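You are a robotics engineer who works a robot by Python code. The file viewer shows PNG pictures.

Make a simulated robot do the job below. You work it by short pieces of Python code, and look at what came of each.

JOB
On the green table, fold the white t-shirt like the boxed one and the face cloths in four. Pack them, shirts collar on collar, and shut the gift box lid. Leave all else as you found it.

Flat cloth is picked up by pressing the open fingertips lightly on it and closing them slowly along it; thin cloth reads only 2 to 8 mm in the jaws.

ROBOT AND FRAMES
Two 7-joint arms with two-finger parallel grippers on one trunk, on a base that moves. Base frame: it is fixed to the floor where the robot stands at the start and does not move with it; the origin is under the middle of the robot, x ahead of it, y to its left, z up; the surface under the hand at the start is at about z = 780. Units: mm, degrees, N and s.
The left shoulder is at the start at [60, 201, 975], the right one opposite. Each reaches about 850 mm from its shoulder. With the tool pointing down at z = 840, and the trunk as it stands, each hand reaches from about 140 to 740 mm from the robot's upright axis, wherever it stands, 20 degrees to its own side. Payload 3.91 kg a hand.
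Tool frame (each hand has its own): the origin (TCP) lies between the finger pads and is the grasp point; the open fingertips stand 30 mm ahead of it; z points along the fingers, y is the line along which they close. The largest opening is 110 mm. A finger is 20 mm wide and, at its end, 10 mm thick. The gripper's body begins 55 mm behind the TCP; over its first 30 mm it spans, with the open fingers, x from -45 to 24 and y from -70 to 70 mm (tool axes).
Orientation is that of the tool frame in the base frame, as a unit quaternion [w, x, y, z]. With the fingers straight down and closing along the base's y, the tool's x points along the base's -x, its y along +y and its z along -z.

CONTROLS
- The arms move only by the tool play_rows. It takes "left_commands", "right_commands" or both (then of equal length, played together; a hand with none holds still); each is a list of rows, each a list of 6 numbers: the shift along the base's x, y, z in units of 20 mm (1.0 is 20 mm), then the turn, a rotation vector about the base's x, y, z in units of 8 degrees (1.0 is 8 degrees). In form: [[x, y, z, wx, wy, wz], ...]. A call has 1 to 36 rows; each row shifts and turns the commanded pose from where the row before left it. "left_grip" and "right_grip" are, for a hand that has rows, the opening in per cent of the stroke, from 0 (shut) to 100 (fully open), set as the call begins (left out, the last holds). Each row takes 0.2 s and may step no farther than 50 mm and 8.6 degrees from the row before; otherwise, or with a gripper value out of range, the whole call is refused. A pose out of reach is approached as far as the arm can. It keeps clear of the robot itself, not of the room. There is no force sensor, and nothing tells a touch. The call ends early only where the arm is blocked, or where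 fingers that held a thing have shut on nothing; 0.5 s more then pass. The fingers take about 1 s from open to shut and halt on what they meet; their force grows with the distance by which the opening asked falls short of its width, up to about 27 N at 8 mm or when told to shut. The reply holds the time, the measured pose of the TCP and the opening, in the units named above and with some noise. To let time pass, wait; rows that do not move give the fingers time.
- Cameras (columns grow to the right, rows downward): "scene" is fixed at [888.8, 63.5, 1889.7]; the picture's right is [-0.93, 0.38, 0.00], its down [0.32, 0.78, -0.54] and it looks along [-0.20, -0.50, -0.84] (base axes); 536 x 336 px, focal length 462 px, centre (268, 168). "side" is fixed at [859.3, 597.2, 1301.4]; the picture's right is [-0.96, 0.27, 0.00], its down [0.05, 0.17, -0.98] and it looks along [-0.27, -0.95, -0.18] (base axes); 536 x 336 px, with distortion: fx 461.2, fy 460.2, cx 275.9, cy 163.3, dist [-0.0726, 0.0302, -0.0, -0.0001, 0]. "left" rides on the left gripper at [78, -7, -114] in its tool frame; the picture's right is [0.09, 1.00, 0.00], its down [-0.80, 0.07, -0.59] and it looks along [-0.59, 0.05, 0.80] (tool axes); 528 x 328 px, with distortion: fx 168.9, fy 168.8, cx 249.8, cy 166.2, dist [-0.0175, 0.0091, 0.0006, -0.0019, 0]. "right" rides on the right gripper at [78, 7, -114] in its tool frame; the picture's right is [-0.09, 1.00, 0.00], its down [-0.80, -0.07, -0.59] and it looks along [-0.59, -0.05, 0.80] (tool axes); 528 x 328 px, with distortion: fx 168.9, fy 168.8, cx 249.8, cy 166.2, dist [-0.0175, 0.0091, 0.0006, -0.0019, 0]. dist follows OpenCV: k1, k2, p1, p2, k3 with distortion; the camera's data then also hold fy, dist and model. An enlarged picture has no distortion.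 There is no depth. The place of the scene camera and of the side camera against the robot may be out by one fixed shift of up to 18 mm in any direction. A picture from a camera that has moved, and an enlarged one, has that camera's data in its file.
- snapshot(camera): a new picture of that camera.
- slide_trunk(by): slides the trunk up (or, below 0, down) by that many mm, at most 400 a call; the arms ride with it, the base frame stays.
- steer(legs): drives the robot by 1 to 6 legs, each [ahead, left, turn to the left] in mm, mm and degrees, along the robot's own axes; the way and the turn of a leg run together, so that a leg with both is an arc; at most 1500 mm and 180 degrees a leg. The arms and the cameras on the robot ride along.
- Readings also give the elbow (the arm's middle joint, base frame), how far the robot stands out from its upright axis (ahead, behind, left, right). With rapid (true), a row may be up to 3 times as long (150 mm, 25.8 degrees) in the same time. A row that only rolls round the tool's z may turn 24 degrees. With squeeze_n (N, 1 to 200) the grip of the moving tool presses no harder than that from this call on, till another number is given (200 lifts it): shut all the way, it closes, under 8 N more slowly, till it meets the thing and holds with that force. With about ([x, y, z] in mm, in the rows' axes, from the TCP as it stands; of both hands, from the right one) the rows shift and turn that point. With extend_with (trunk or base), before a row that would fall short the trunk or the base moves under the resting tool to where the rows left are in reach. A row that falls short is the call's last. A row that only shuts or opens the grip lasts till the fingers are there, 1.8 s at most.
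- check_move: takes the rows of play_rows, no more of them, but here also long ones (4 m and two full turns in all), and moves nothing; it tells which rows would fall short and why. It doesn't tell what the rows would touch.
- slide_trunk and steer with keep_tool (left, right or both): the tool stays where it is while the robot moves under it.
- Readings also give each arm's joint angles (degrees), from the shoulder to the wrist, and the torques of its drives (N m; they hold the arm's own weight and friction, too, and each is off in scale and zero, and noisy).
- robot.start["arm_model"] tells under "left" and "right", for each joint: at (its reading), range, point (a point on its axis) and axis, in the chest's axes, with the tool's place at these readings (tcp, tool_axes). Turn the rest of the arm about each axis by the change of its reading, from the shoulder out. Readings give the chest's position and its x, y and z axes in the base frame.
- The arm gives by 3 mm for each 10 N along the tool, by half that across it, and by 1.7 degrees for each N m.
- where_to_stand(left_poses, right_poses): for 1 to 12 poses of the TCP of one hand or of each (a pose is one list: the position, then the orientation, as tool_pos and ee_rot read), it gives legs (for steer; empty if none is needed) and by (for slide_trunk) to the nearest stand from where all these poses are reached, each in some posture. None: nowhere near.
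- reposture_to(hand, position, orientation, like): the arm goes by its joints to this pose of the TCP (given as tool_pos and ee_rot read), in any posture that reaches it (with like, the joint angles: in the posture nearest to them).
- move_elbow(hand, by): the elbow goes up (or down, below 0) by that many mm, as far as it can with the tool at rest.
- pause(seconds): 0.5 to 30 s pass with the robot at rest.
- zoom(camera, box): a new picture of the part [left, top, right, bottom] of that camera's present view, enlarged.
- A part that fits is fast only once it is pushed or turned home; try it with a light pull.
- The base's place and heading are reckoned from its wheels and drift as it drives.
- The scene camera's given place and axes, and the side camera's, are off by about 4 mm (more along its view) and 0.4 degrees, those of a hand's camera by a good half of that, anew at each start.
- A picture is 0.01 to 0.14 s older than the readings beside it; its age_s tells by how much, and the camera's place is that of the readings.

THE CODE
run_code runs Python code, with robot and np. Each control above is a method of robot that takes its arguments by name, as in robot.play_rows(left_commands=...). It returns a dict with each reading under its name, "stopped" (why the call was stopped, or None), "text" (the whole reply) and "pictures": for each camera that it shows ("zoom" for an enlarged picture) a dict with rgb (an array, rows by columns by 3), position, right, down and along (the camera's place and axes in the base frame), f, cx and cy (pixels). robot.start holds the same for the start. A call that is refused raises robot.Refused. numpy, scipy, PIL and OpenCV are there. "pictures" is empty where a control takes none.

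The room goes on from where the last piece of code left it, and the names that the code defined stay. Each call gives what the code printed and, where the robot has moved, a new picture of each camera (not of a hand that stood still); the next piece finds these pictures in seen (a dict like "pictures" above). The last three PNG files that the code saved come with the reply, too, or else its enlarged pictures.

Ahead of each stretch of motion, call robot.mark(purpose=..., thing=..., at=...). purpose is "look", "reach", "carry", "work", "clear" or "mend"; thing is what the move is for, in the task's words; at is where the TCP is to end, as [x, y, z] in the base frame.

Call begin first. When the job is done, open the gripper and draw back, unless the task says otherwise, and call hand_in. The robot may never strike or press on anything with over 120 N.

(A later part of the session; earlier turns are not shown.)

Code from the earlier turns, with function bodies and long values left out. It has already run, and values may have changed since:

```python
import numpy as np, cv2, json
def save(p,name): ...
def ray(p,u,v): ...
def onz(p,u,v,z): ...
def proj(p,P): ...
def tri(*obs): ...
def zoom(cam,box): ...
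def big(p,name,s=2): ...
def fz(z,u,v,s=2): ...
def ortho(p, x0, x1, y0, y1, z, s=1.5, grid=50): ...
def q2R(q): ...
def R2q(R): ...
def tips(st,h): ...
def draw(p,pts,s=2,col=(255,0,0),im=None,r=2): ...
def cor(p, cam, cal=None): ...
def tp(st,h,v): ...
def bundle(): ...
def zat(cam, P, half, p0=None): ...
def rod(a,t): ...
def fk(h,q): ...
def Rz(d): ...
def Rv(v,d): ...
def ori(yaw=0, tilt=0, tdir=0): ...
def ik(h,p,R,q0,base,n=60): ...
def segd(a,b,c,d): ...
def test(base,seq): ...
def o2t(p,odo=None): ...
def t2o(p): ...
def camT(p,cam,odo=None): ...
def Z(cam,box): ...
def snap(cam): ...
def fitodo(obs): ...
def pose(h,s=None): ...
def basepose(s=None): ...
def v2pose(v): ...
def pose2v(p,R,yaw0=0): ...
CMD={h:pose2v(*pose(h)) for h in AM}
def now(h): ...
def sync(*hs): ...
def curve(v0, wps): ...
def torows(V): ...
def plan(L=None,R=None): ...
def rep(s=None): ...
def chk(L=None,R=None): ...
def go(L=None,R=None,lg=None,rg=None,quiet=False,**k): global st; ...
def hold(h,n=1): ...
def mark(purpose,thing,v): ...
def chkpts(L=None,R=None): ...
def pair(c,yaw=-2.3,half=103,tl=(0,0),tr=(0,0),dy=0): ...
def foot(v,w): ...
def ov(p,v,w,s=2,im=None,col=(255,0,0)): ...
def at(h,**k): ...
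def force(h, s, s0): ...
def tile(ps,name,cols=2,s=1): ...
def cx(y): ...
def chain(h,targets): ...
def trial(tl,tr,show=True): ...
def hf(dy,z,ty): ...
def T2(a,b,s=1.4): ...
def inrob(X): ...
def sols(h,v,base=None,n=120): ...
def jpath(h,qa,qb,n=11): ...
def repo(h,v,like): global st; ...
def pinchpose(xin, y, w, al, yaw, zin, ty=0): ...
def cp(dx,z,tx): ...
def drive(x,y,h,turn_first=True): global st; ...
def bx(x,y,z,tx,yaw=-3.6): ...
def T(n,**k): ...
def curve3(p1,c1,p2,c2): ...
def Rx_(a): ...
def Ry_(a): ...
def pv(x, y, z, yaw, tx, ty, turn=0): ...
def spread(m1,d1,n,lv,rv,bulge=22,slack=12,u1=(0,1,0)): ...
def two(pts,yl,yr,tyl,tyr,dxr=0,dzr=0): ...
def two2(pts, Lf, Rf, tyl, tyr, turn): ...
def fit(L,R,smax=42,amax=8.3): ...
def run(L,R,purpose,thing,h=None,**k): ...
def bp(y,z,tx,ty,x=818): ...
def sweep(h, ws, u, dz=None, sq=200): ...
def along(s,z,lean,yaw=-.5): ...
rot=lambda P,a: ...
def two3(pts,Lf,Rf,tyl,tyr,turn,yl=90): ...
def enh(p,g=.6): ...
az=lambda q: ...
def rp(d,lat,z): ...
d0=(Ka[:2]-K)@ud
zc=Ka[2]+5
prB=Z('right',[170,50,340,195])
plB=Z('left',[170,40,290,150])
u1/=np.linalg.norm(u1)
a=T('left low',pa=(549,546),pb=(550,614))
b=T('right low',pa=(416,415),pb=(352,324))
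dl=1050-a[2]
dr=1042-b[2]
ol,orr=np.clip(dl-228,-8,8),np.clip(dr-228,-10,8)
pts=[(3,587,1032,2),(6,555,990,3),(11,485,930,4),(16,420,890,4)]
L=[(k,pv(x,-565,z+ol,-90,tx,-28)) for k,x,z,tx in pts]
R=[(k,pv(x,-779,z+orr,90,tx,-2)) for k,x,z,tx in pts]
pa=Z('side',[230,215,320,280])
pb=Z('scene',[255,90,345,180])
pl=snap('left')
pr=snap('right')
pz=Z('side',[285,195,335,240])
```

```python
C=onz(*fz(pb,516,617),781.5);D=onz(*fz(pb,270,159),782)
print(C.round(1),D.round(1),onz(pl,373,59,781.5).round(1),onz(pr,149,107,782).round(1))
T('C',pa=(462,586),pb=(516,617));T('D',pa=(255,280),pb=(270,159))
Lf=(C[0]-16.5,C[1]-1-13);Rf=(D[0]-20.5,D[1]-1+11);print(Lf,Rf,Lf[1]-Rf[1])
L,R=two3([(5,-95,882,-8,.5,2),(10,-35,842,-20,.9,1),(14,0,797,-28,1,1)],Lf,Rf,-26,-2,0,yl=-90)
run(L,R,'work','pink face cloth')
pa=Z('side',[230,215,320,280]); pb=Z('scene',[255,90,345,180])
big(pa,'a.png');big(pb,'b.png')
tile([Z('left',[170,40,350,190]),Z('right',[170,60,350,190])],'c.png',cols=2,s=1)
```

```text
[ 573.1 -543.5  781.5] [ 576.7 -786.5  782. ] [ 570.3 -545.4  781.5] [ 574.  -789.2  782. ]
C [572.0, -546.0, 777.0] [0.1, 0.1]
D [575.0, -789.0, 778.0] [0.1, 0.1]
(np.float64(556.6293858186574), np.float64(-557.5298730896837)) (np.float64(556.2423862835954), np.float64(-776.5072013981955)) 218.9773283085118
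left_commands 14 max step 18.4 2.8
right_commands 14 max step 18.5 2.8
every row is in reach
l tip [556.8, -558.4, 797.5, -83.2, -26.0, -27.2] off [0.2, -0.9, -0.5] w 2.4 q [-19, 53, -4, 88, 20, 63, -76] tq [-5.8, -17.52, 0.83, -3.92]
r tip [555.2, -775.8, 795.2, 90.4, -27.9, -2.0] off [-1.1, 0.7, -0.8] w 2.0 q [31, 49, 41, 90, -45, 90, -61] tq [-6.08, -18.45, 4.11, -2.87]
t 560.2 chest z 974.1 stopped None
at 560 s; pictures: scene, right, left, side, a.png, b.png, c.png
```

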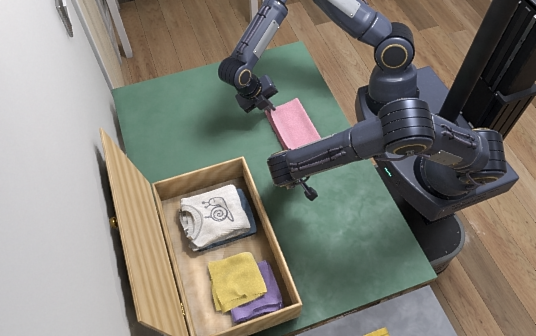

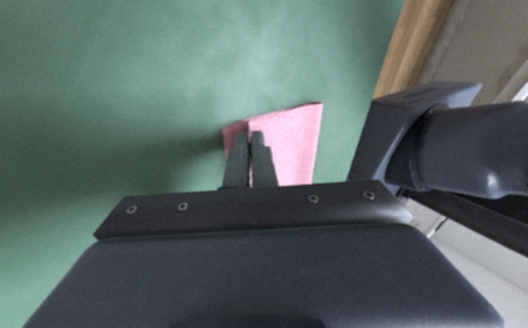

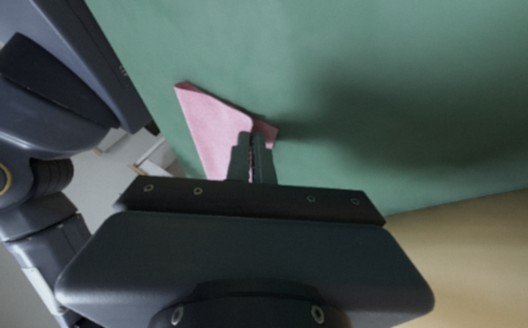

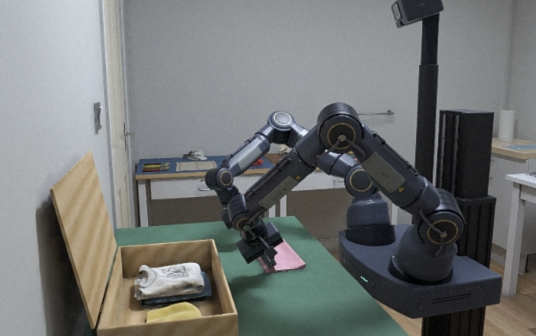

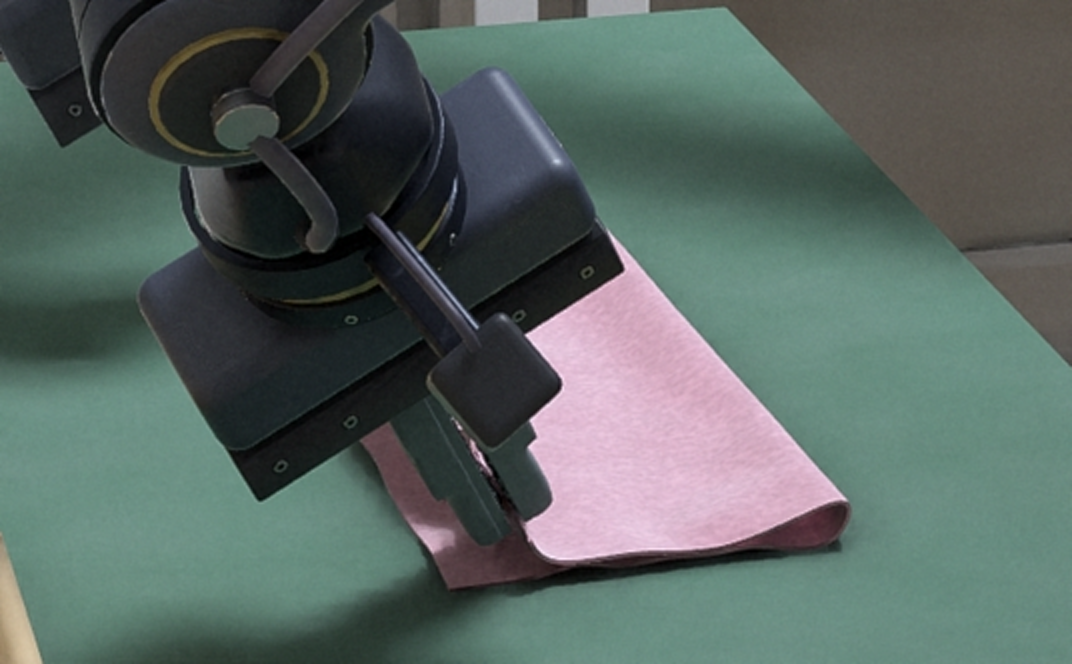

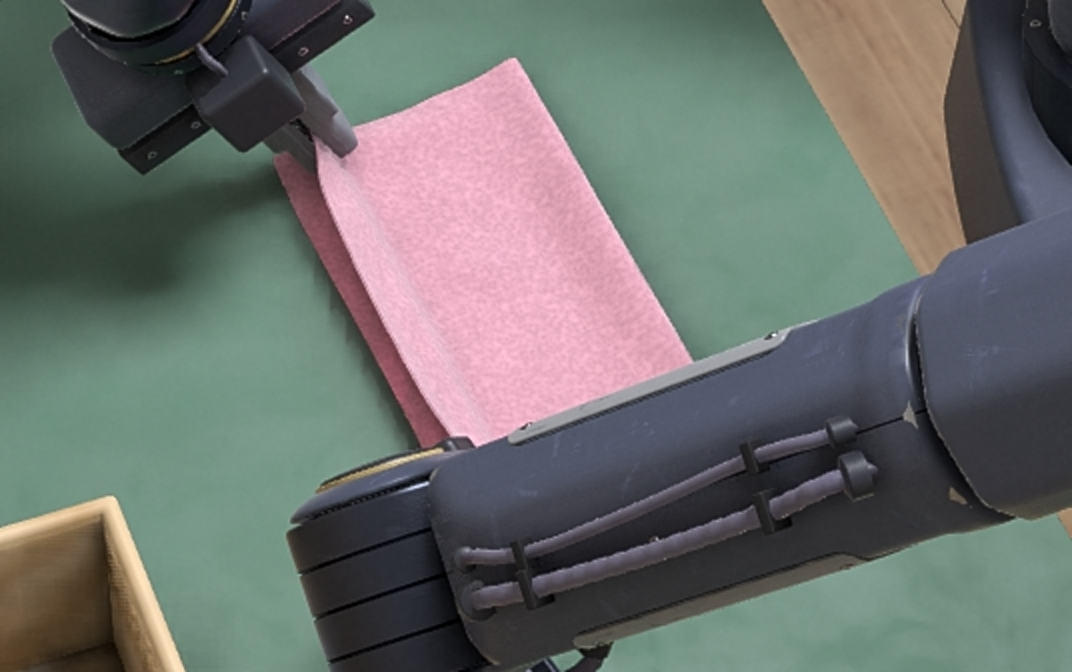

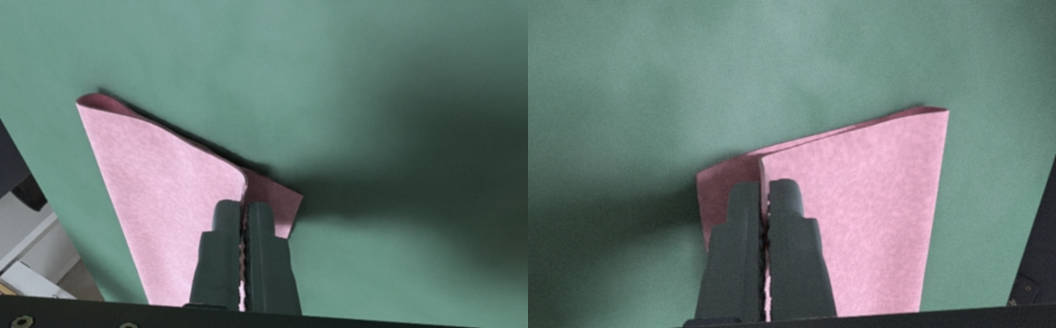

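```python
mark('clear','pink face cloth',pv(590,-558,790,-90,-12,-12))
L=[(3,CMD['left'].copy()),(5,pv(571,-557,795,-90,-19,-18)),(7,pv(591,-557,791.5,-90,-12,-11))]
R=[(3,CMD['right'].copy()),(5,pv(571,-777,792,90,-19,-2)),(7,pv(591,-777,790,90,-12,-1))]
L+=[(9,pv(604,-552,822,-86,-8,-9)),(15,pv(598,-450,915,-55,0,-13)),(21,pv(580,-345,950,-20,10,-20))]
R+=[(9,pv(603,-781,820,84,-8,0)),(15,pv(562,-790,868,40,-3,2)),(21,pv(512,-773,842,0,0,3))]
L,R=fit(L,R);c=chk(L,R)
if 'every row' in c['text']:
    V=plan(L,R);n0=L[3][0]
    a={h:torows(v) for h,v in V.items()}
    st=robot.play_rows(left_commands=a['left'][:n0],right_commands=a['right'][:n0],left_grip=19/1.1,right_grip=19/1.1)
    print(st['stopped'])
    mark('reach','pink face cloth right end',R[-1][1])
    st=robot.play_rows(left_commands=a['left'][n0:],right_commands=a['right'][n0:],left_grip=60/1.1,right_grip=40/1.1)
    for h,v in V.items(): CMD[h]=v[-1].copy()
    rep(st)
    pa=Z('side',[230,215,320,280]); pb=Z('scene',[255,90,345,180]); pr=snap('right')
    big(pa,'a.png');big(pb,'b.png');big(pr,'c.png')
```

```text
left_commands 22 max step 23.6 7.4
right_commands 22 max step 18.2 8.1
every row is in reach
None
l tip [580.7, -345.3, 950.2, -21.9, 9.3, -20.3] off [0.7, -0.3, 0.2] w 59.2 q [-36, 11, -38, 106, 9, 56, -28] tq [-3.78, -5.41, 1.36, -6.33]
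r tip [511.3, -772.8, 841.5, 0.2, 0.2, 2.8] off [-0.7, 0.2, -0.5] w 39.8 q [36, 16, 36, 120, -34, 52, 21] tq [-3.68, -10.98, 3.08, -3.97]
t 566.7 chest z 974.4 stopped None
at 567 s; pictures: scene, right, left, side, a.png, b.png, c.png
```

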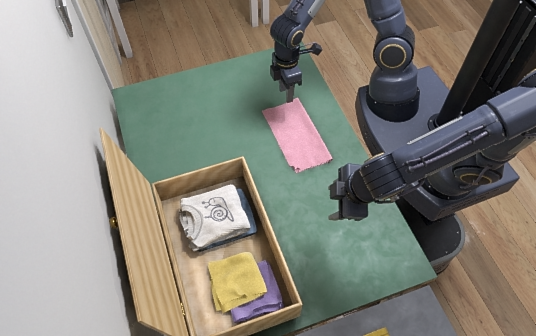

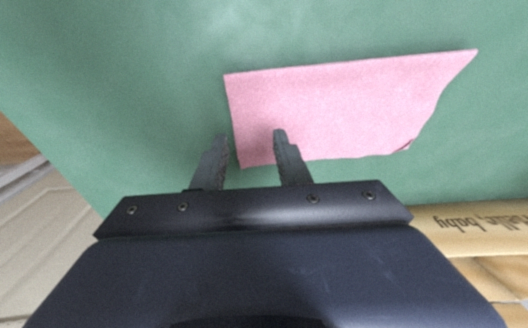

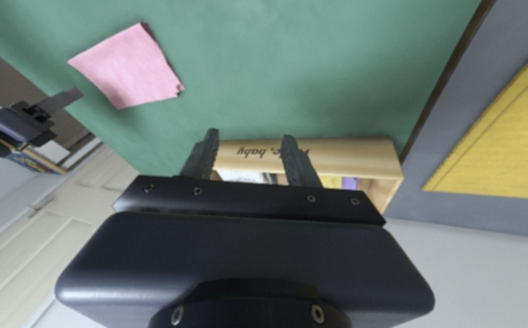

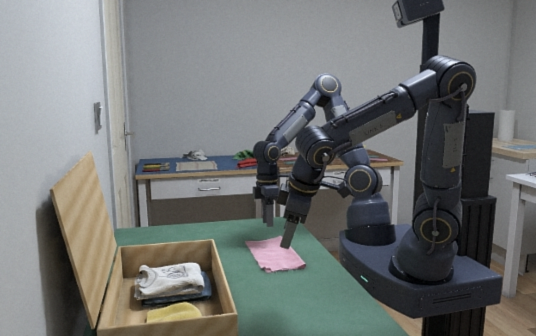

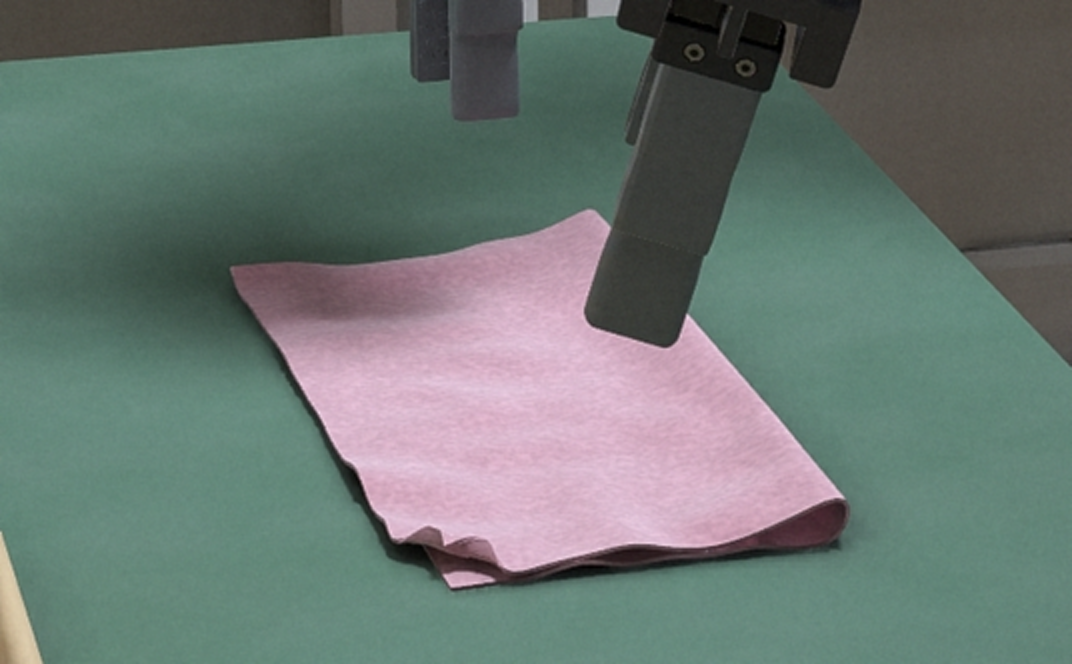

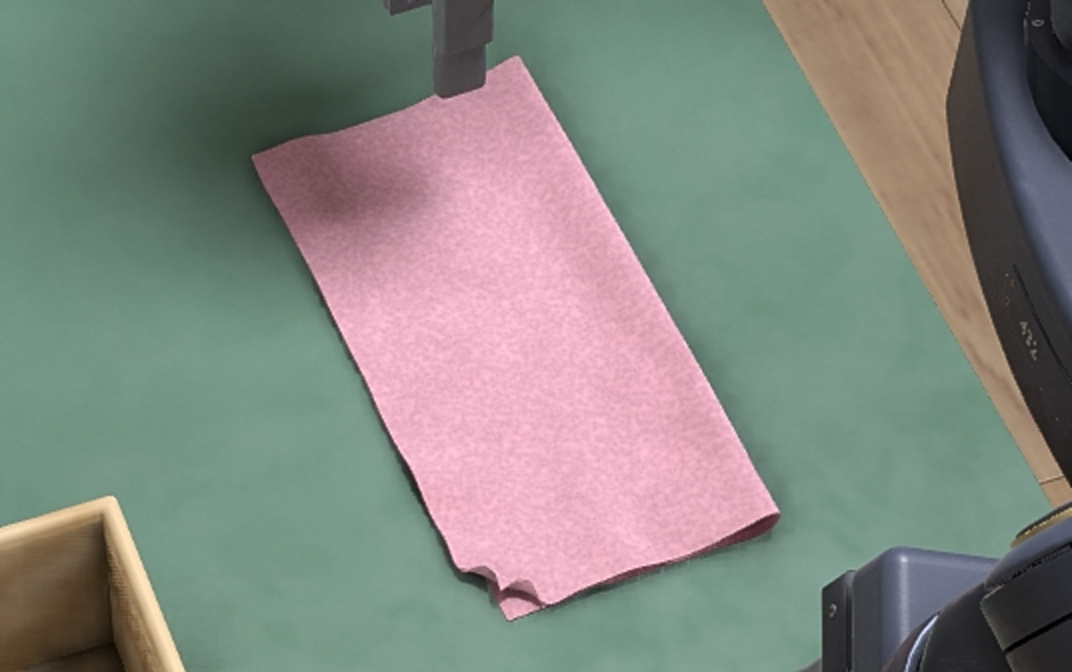

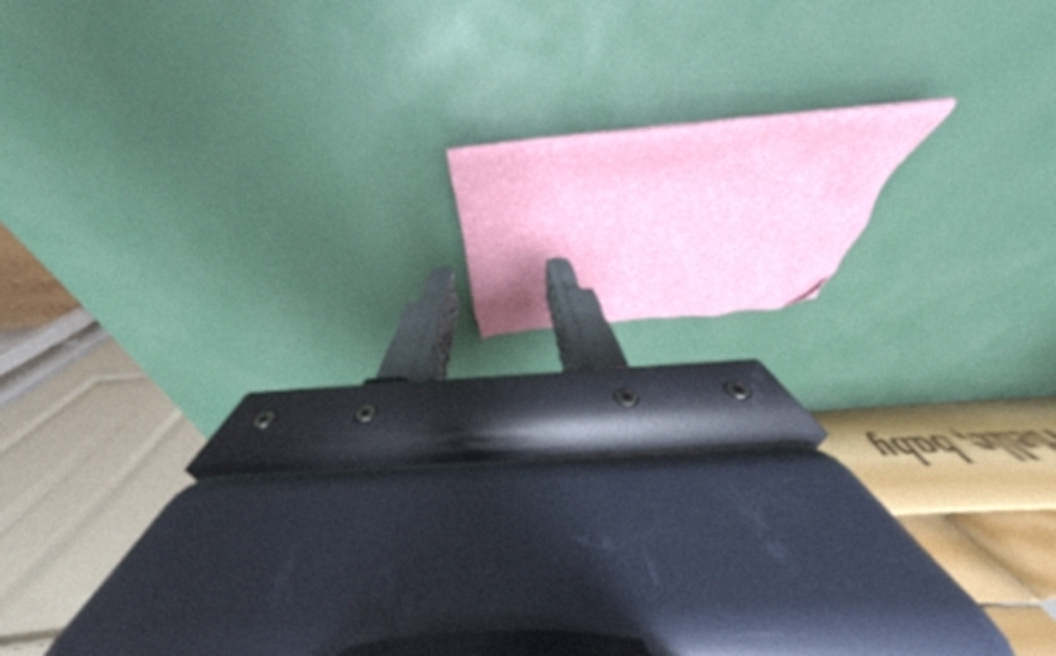

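```python
A1=T('right far',pa=(231,267),pb=(251,157),pr=(482,337))
A2=T('right near',pa=(590,210),pb=(519,57),pr=(447,150))
B1=T('left far',pa=(450,589),pb=(507,620),pr=(817,297))
B2=T('left near',pa=(845,502),pb=(780,514),pr=(955,100))
e=[onz(*fz(pr,*q),784) for q in[(468,245),(463,215)]]+[onz(*fz(pb,*q),784) for q in[(380,118),(420,103)]]
print(np.round(e,1))
xm=(A1[0]+A2[0])/2;ye=np.mean([q[1] for q in e]);print(xm,ye)
v=pv(xm,ye+16.5,778.3,0,0,3)
mark('reach','pink face cloth right end',v)
go(None,[(1,pv(xm-3,v[1],815,0,0,3)),(2,pv(xm-.5,v[1],790,0,0,3)),(3,v)])
pr2=Z('right',[195,75,305,175]);big(pr2,'c.png')
go(None,hold('right'),rg=0,squeeze_n=7.8)
go(None,hold('right'),rg=0,squeeze_n=200,quiet=True)
g0=v[:2].copy();u=np.array([0.,1.])
mark('work','pink face cloth second fold',along(186,799,-28,0))
go(None,[(2,along(5,800,2,0)),(4,along(16,820,0,0))])
pa=Z('side',[230,215,320,280]); pb=Z('scene',[255,90,345,180])
big(pa,'a.png');big(pb,'b.png')
```

```text
right far [584.0, -789.0, 784.0] [0.5, 0.4, 0.1]
right near [462.0, -792.0, 790.0] [0.5, 0.6, 0.0]
left far [578.0, -544.0, 780.0] [2.2, 1.3, 2.6]
left near [463.0, -543.0, 790.0] [0.4, 0.5, 0.2]
[[ 514.1 -789.5  784. ]
 [ 496.3 -789.8  784. ]
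 [ 526.7 -788.1  784. ]
 [ 508.  -789.3  784. ]]
522.9312973935123 -789.2045494304544
l tip [580.2, -345.2, 950.6, -22.0, 9.4, -20.3] off [0.2, -0.2, 0.6] w 59.2 q [-36, 11, -38, 106, 9, 56, -28] tq [-3.15, -5.13, 1.32, -5.89]
r tip [521.5, -772.5, 781.0, 0.1, 0.1, 2.6] off [-1.4, 0.2, 2.7] w 39.8 q [34, 26, 31, 120, -46, 45, 30] tq [-4.15, -9.16, 2.37, -2.64]
t 567.5 chest z 975.0 stopped None
l tip [580.5, -345.0, 950.2, -22.0, 9.3, -20.3] off [0.5, -0.0, 0.2] w 59.2 q [-36, 11, -38, 106, 9, 56, -29] tq [-3.55, -5.7, 1.27, -6.18]
r tip [522.6, -771.2, 781.1, 0.0, 0.3, 3.0] off [-0.3, 1.5, 2.8] w 10.9 q [34, 26, 31, 120, -46, 45, 29] tq [-3.56, -9.77, 1.7, -2.06]
t 570.7 chest z 974.7 stopped None
l tip [580.7, -345.1, 950.3, -21.9, 9.3, -20.3] off [0.7, -0.1, 0.3] w 59.2 q [-36, 11, -38, 106, 9, 56, -28] tq [-3.51, -5.49, 1.26, -6.13]
r tip [522.1, -756.4, 819.9, -0.1, 0.3, 0.0] off [-0.9, 0.3, -0.1] w 5.8 q [29, 21, 34, 120, -42, 51, 32] tq [-3.5, -12.03, 3.52, -3.5]
t 572.6 chest z 974.7 stopped None
at 573 s; pictures: scene, right, side, c.png, a.png, b.png
```

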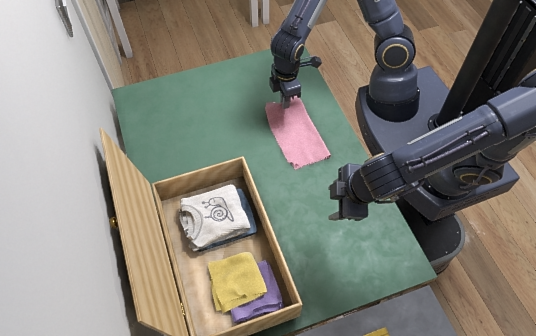

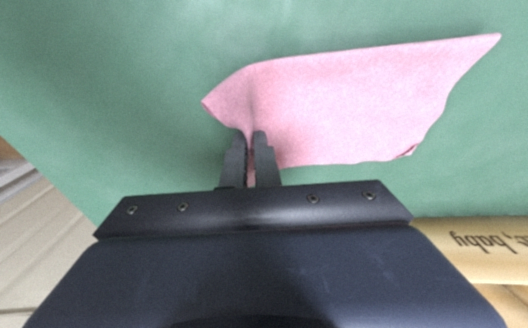

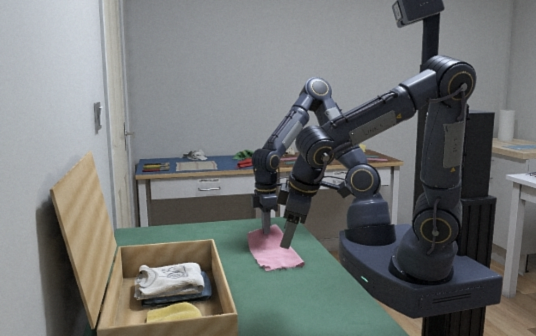

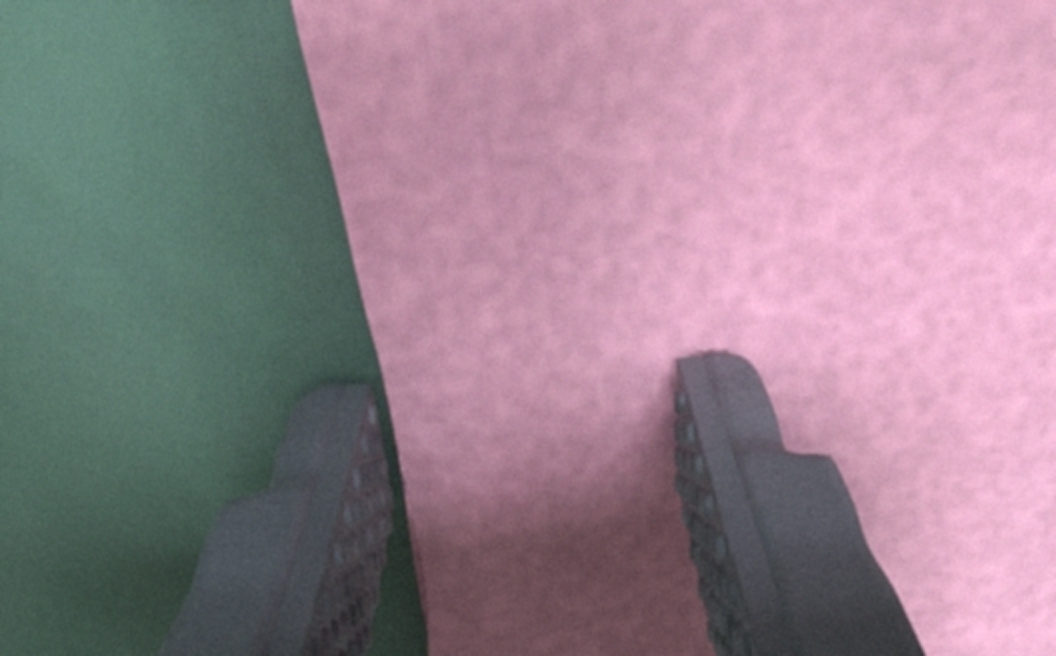

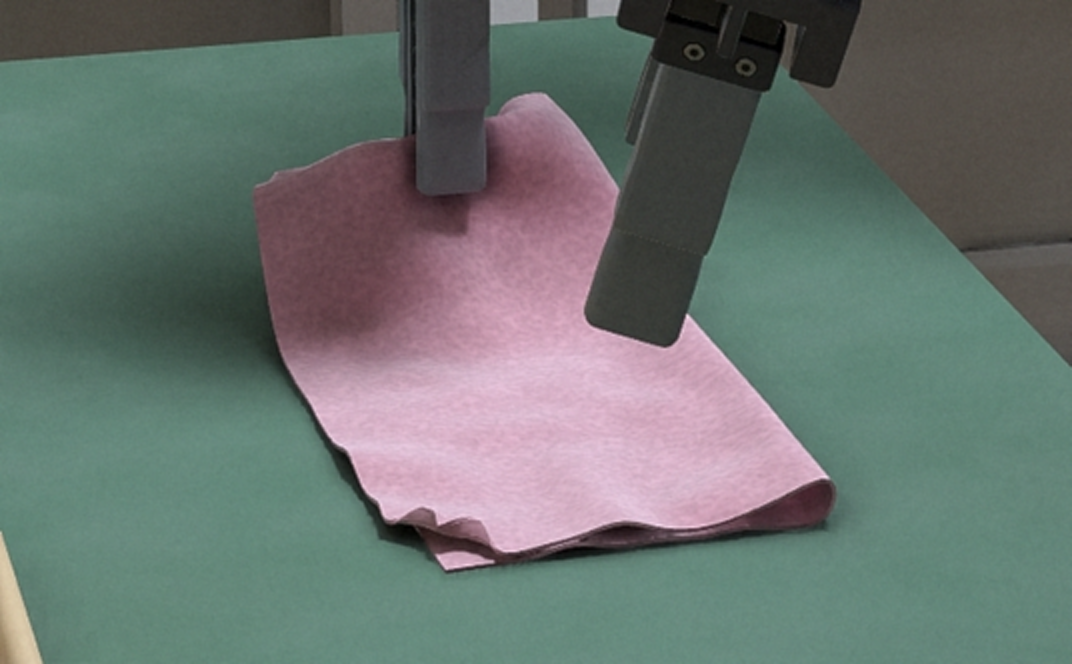

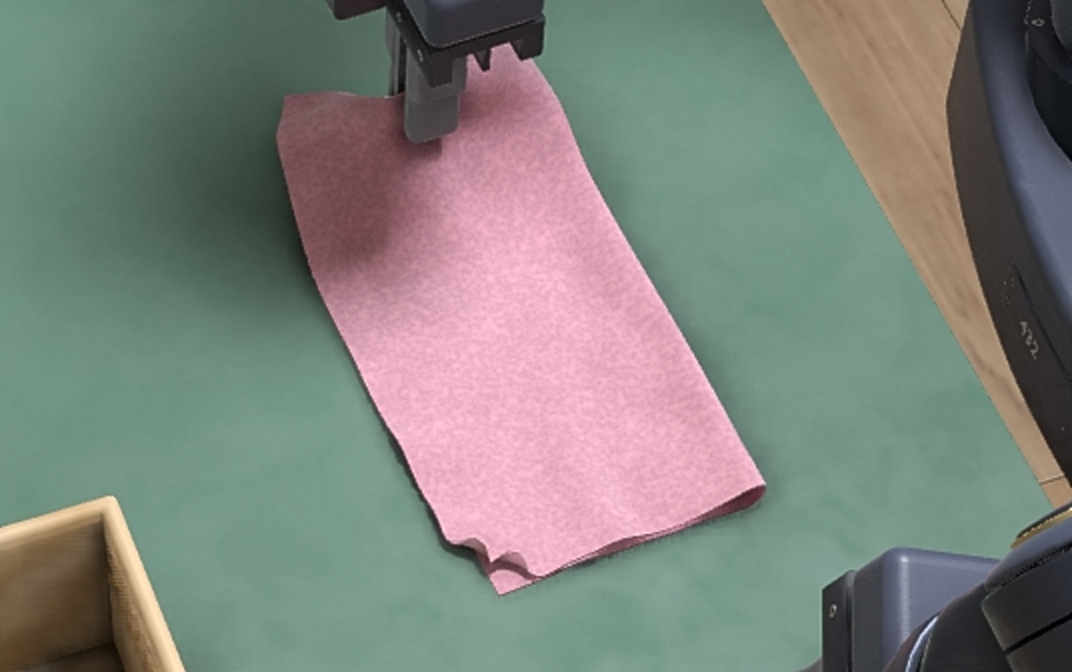

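```python
B1=T('left far',pa=(445,571),pb=(498,595));B2=T('left near',pa=(833,482),pb=(766,486))
yend=(B1[1]+B2[1])/2-32;xend=(B1[0]+B2[0])/2-2.5
Ln=yend-g0[1];u=np.array([(xend-g0[0])/Ln,1.]);print(Ln,xend,yend)
R=[(2,along(42,843,-5,0)),(5,along(92,858,-13,0)),(8,along(142,840,-21,0)),(12,along(Ln,800,-28,0))]
run(None,R,'work','pink face cloth second fold')
pa=Z('side',[230,215,320,280]); pb=Z('scene',[255,90,345,180]); pr2=Z('right',[150,30,350,195])
big(pa,'a.png');big(pb,'b.png');big(pr2,'c.png')
```

```text
left far [574.0, -558.0, 777.0] [0.2, 0.2]
left near [462.0, -557.0, 790.0] [0.0, 0.0]
183.20472899068534 515.439923058816 -589.4998204397691
right_commands 12 max step 20.3 2.8
every row is in reach
l tip [580.6, -344.5, 950.1, -22.0, 9.2, -20.3] off [0.6, 0.5, 0.1] w 59.2 q [-36, 11, -38, 106, 9, 56, -28] tq [-3.38, -5.37, 1.36, -6.26]
r tip [514.5, -588.3, 799.7, 0.1, -0.0, -28.0] off [-0.9, 1.2, -0.3] w 3.1 q [-16, 52, 29, 106, -56, 81, 80] tq [-5.72, -15.72, 3.95, -2.76]
t 575.6 chest z 974.0 stopped None
at 576 s; pictures: scene, right, side, a.png, b.png, c.png
```

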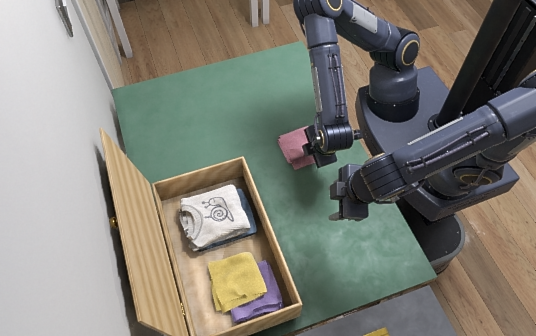

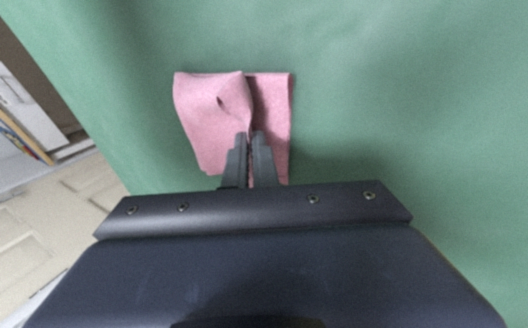

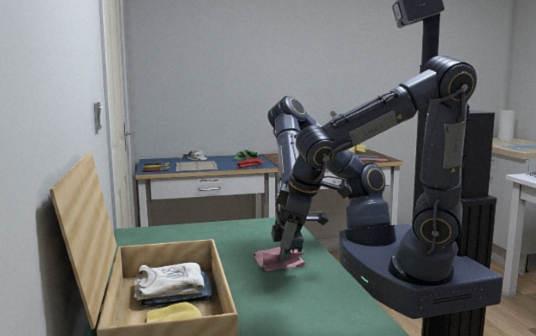

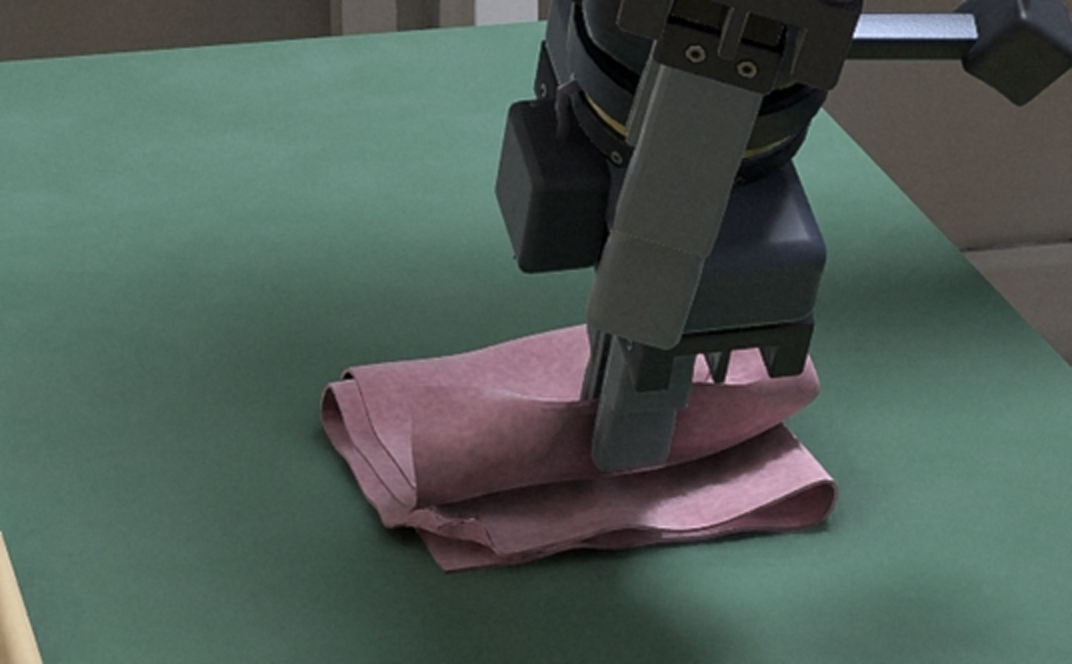

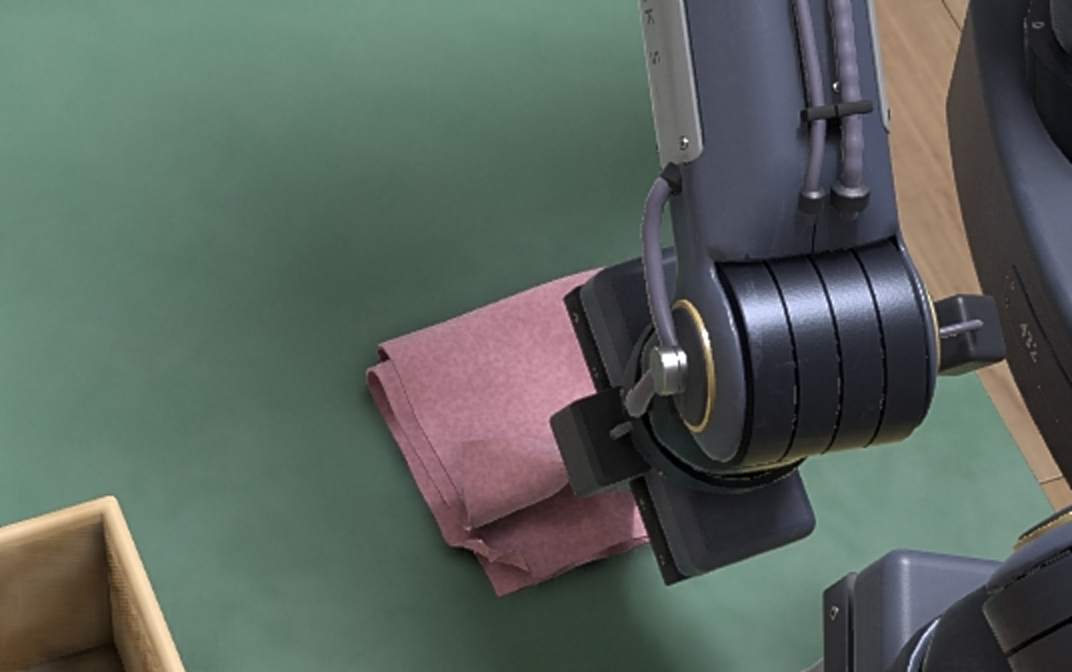

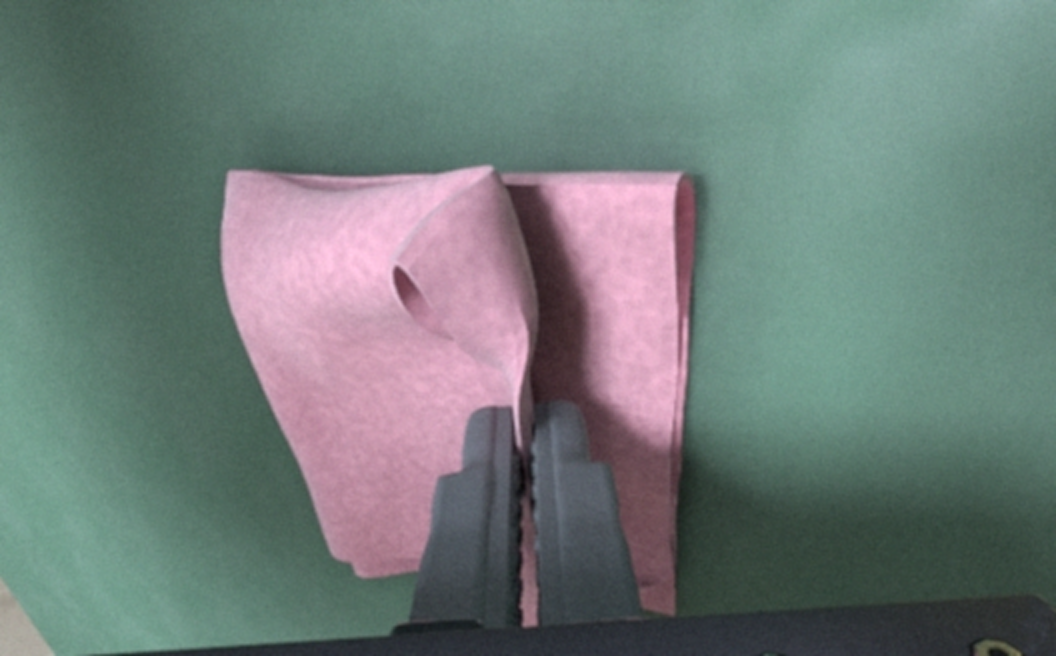

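```python
T('inner fold far',pa=(328,385),pb=(372,368));T('outer fold far',pa=(347,370),pb=(381,345))
print('fold near',onz(*fz(pr2,227,172),792).round(1),'mid',onz(*fz(pr2,222,250),795).round(1),'far',onz(*fz(pr2,331,552),790).round(1),onz(*fz(pr2,354,574),790).round(1))
pb2=Z('scene',[282,130,315,172]);big(pb2,'a.png')
pr3=Z('right',[205,75,285,160]);big(pr3,'b.png')
pa2=Z('side',[250,243,290,275]);big(pa2,'c.png')
```

```text
inner fold far [581.0, -666.0, 790.0] [0.3, 0.3]
outer fold far [573.0, -675.0, 790.0] [0.5, 0.5]
fold near [ 458.7 -668.7  792. ] mid [ 475.8 -675.8  795. ] far [ 577.2 -677.7  790. ] [ 584.8 -669.5  790. ]
at 576 s; pictures: a.png, b.png, c.png
```

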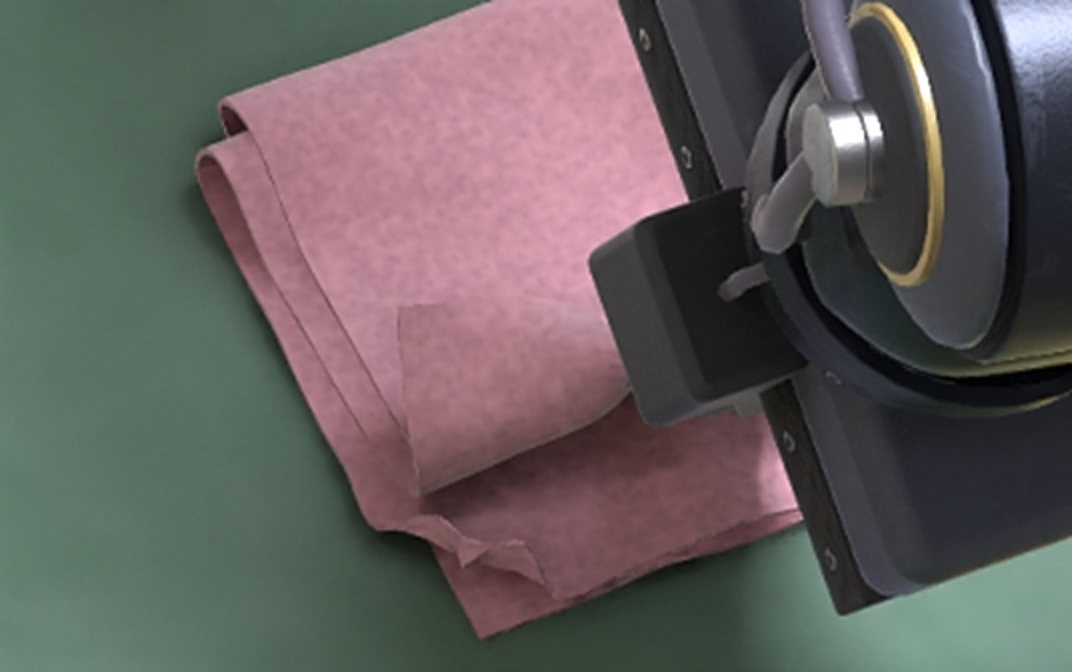

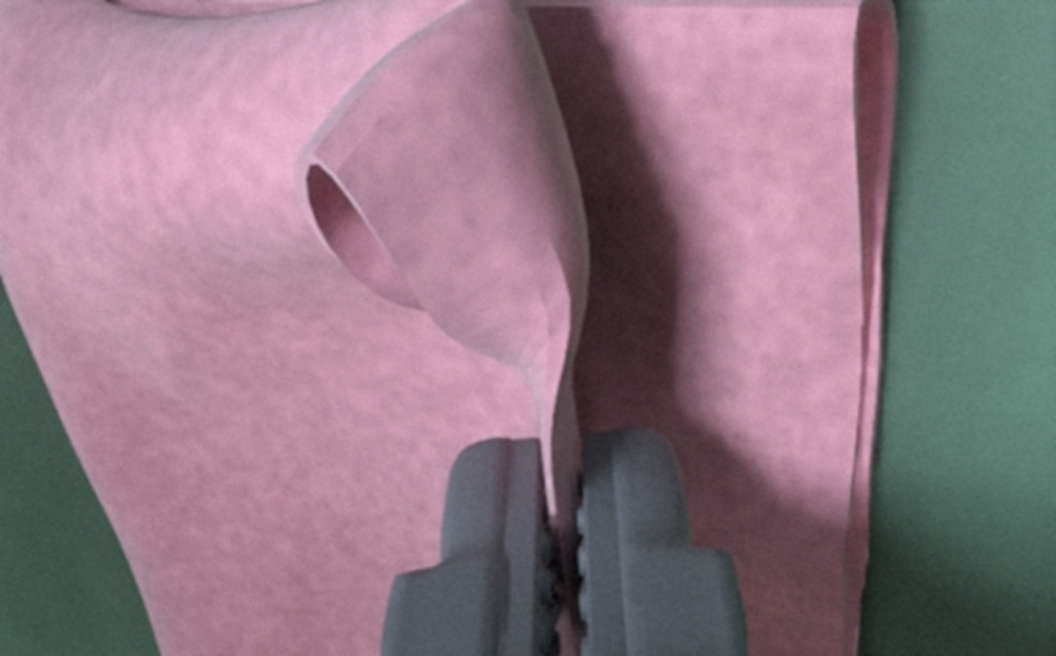

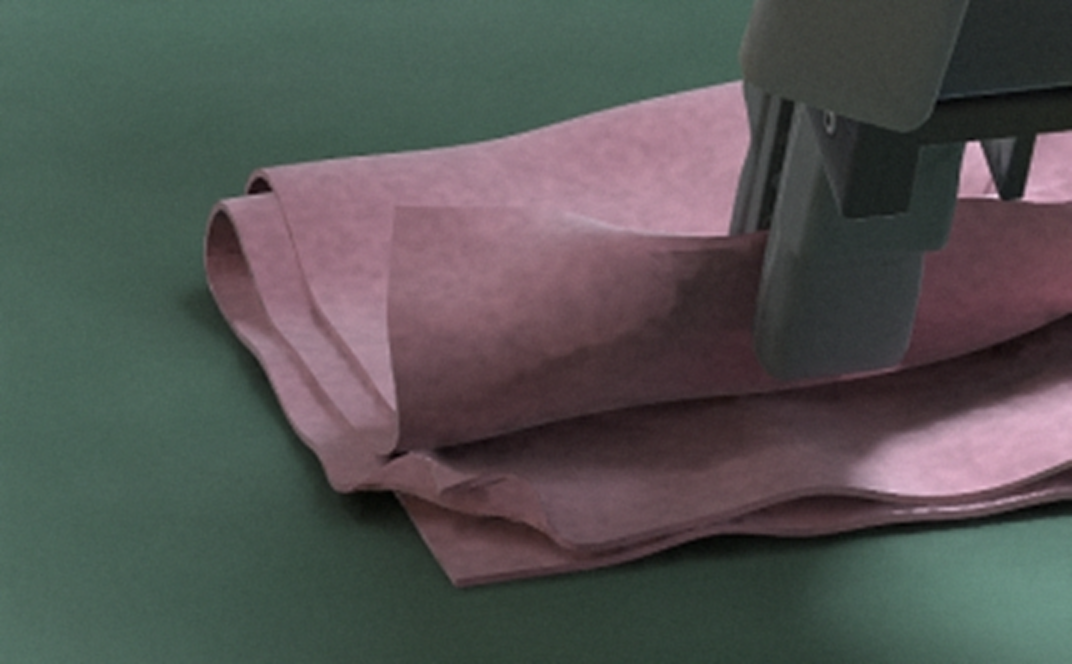

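```python
mark('work','pink face cloth second fold',along(Ln+56,791,-10,0))
R=[(3,CMD['right'].copy()),(5,along(Ln+16,795,-22,0)),(7,along(Ln+36,792,-14,0)),(9,along(Ln+58,790.5,-9,0))]
go(None,R,rg=28,quiet=True)
R=[(2,along(Ln+66,822,-6,0)),(5,pv(518,-590,880,5,0,0)),(10,pv(500,-750,915,28,4,12)),(14,pv(470,-860,920,50,8,22)),(18,pv(470,-860,920,50,8,22))]
L=[(4,CMD['left'].copy()),(9,pv(565,-425,935,-14,7,-14)),(14,pv(535,-580,890,-4,2,-3)),(18,pv(519,-655,848,0,0,0))]
run(L,R,'reach','pink face cloth (folded)',h='left')
pa=Z('side',[230,215,320,280]); pb=Z('scene',[255,90,345,180]); pl2=Z('left',[170,30,360,190])
big(pa,'a.png');big(pb,'b.png');big(pl2,'c.png')
```

```text
left_commands 19 max step 30.9 3.0
right_commands 19 max step 37.2 6.7
every row is in reach
l tip [519.4, -654.5, 848.0, -0.2, 0.0, -0.1] off [0.4, 0.5, 0.0] w 59.2 q [-68, 55, -31, 87, 13, 58, 37] tq [-3.68, -16.0, -1.54, -5.52]
r tip [468.8, -860.1, 919.5, 51.4, 7.8, 22.4] off [-1.2, -0.1, -0.5] w 28.2 q [71, -2, 36, 112, 8, 65, -92] tq [-2.11, -9.06, 1.95, -5.07]
t 583.5 chest z 974.8 stopped None
at 583 s; pictures: scene, right, left, side, a.png, b.png, c.png
```

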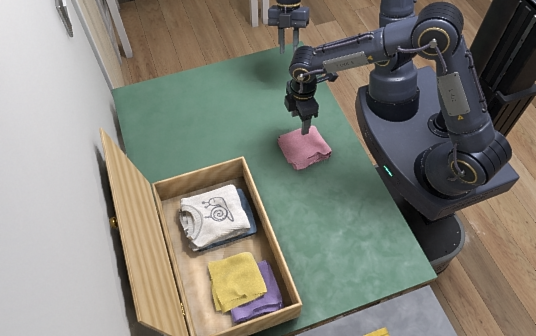

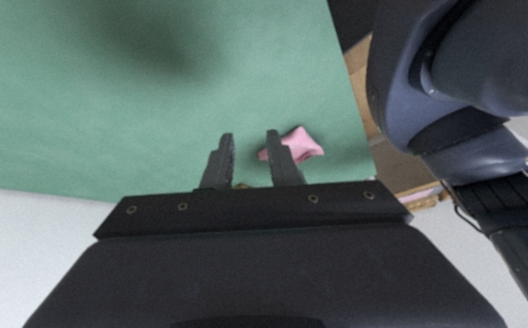

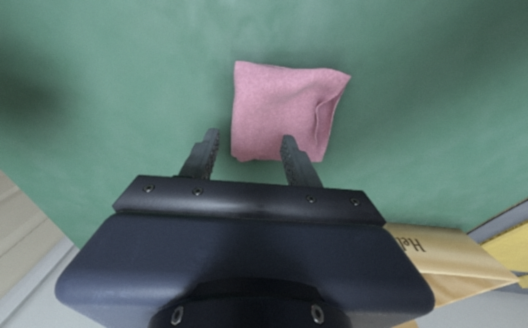

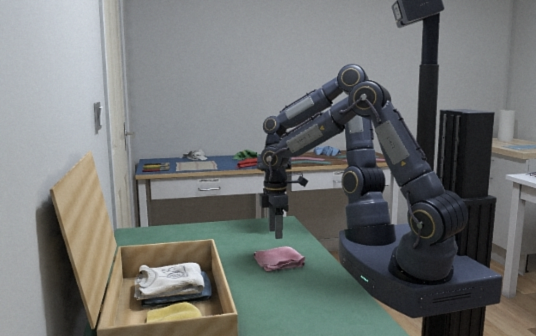

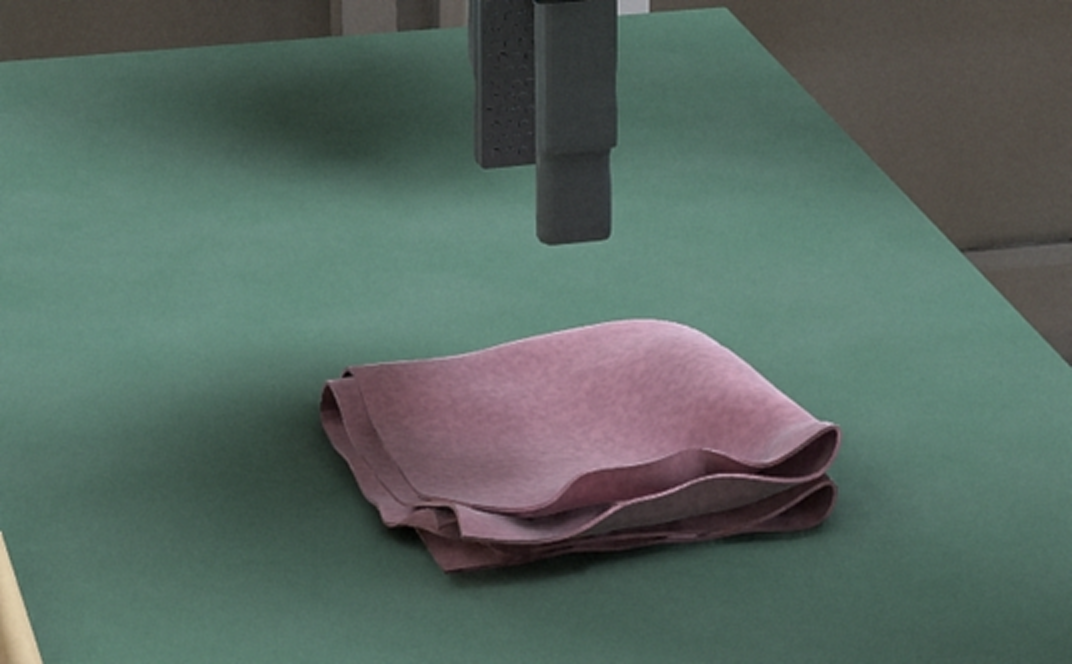

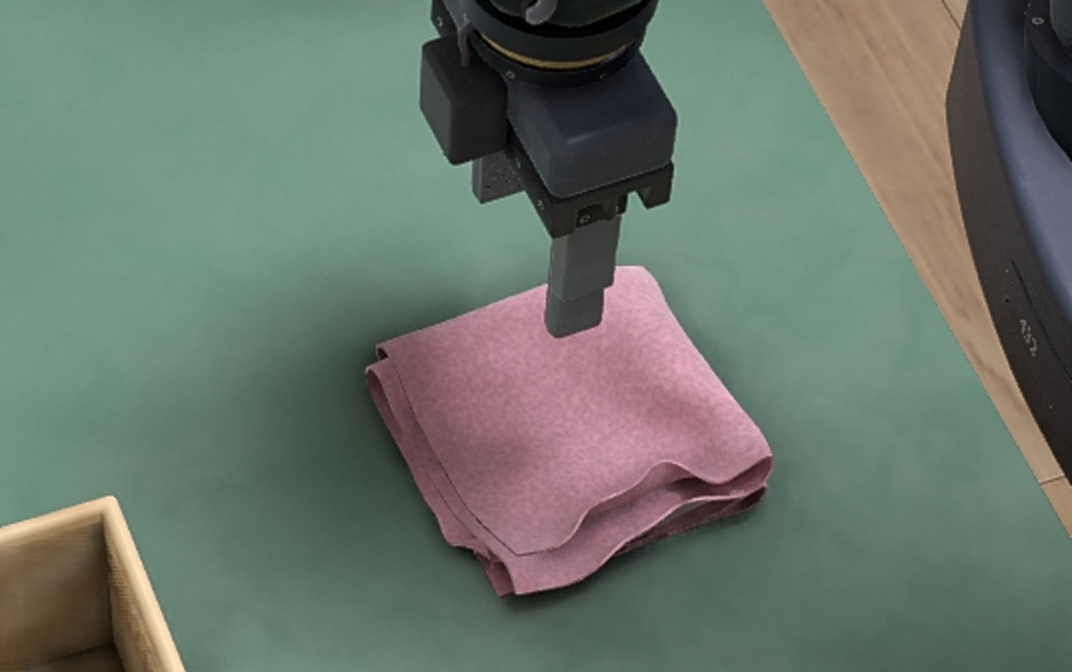

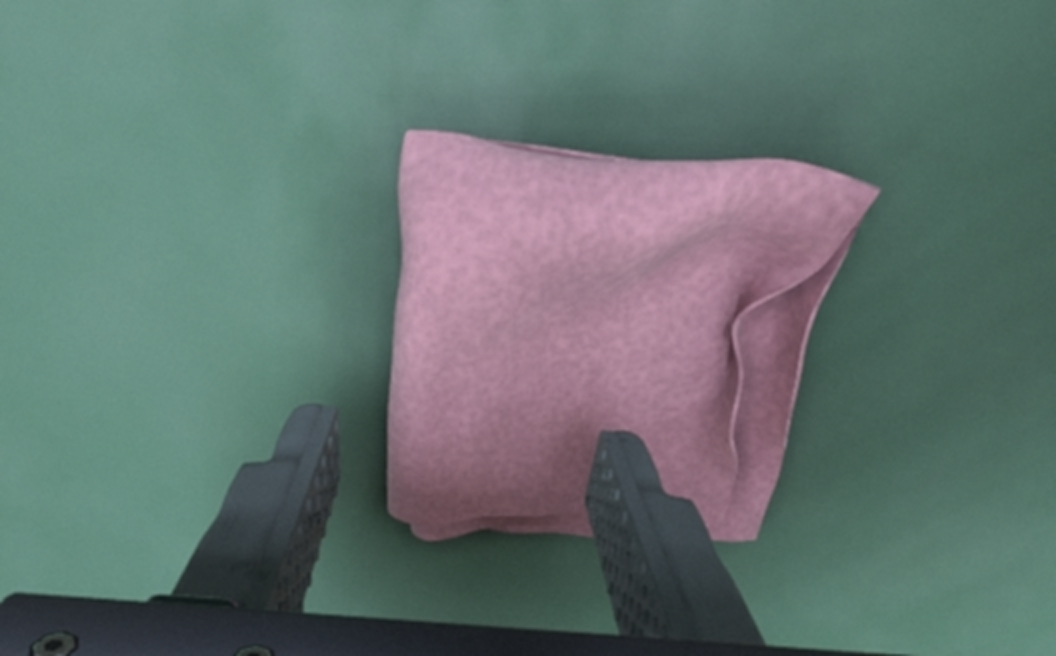

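```python
for q in[(405,131),(400,260),(388,400),(388,512)]: print('fold',onz(*fz(pl2,*q),789).round(1))
T('L1 far',pa=(421,497),pb=(517,554));T('L2 far',pa=(461,535),pb=(515,592));T('L4 far',pa=(446,571),pb=(499,595));T('top near',pa=(838,426),pb=(773,457));T('bot near',pa=(834,484),pb=(766,488))
s0=st
v=pv(520,-652,779.9,0,0,0)
mark('reach','pink face cloth (folded)',v)
go([(1,pv(520,-653,820,0,0,0)),(2,pv(520,-652,795,0,0,0)),(3,pv(520,-652,785,0,0,0)),(4,v)])
print(force('left',st,s0))
pl3=Z('left',[180,60,340,190]);big(pl3,'a.png')
```

```text
fold [ 459.9 -675.5  789. ]
fold [ 490.7 -675.8  789. ]
fold [ 532.6 -678.4  789. ]
fold [ 574.6 -677.6  789. ]
L1 far [573.0, -560.0, 799.0] [6.5, 6.5]
L2 far [572.0, -549.0, 791.0] [0.1, 0.1]
L4 far [574.0, -558.0, 777.0] [0.1, 0.1]
top near [460.0, -559.0, 805.0] [0.1, 0.1]
bot near [462.0, -557.0, 789.0] [0.2, 0.2]
l tip [520.2, -651.4, 782.7, -0.2, 0.1, 0.1] off [0.2, 0.6, 2.8] w 59.5 q [-65, 61, -28, 90, 15, 49, 36] tq [-3.58, -12.94, -1.05, -4.09]
r tip [468.4, -859.9, 919.6, 51.4, 7.8, 22.4] off [-1.6, 0.1, -0.4] w 28.2 q [71, -2, 36, 112, 8, 65, -92] tq [-2.22, -8.77, 2.05, -4.98]
t 584.5 chest z 975.0 stopped None
[0.  1.1 7.3]
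at 585 s; pictures: scene, left, side, a.png
```

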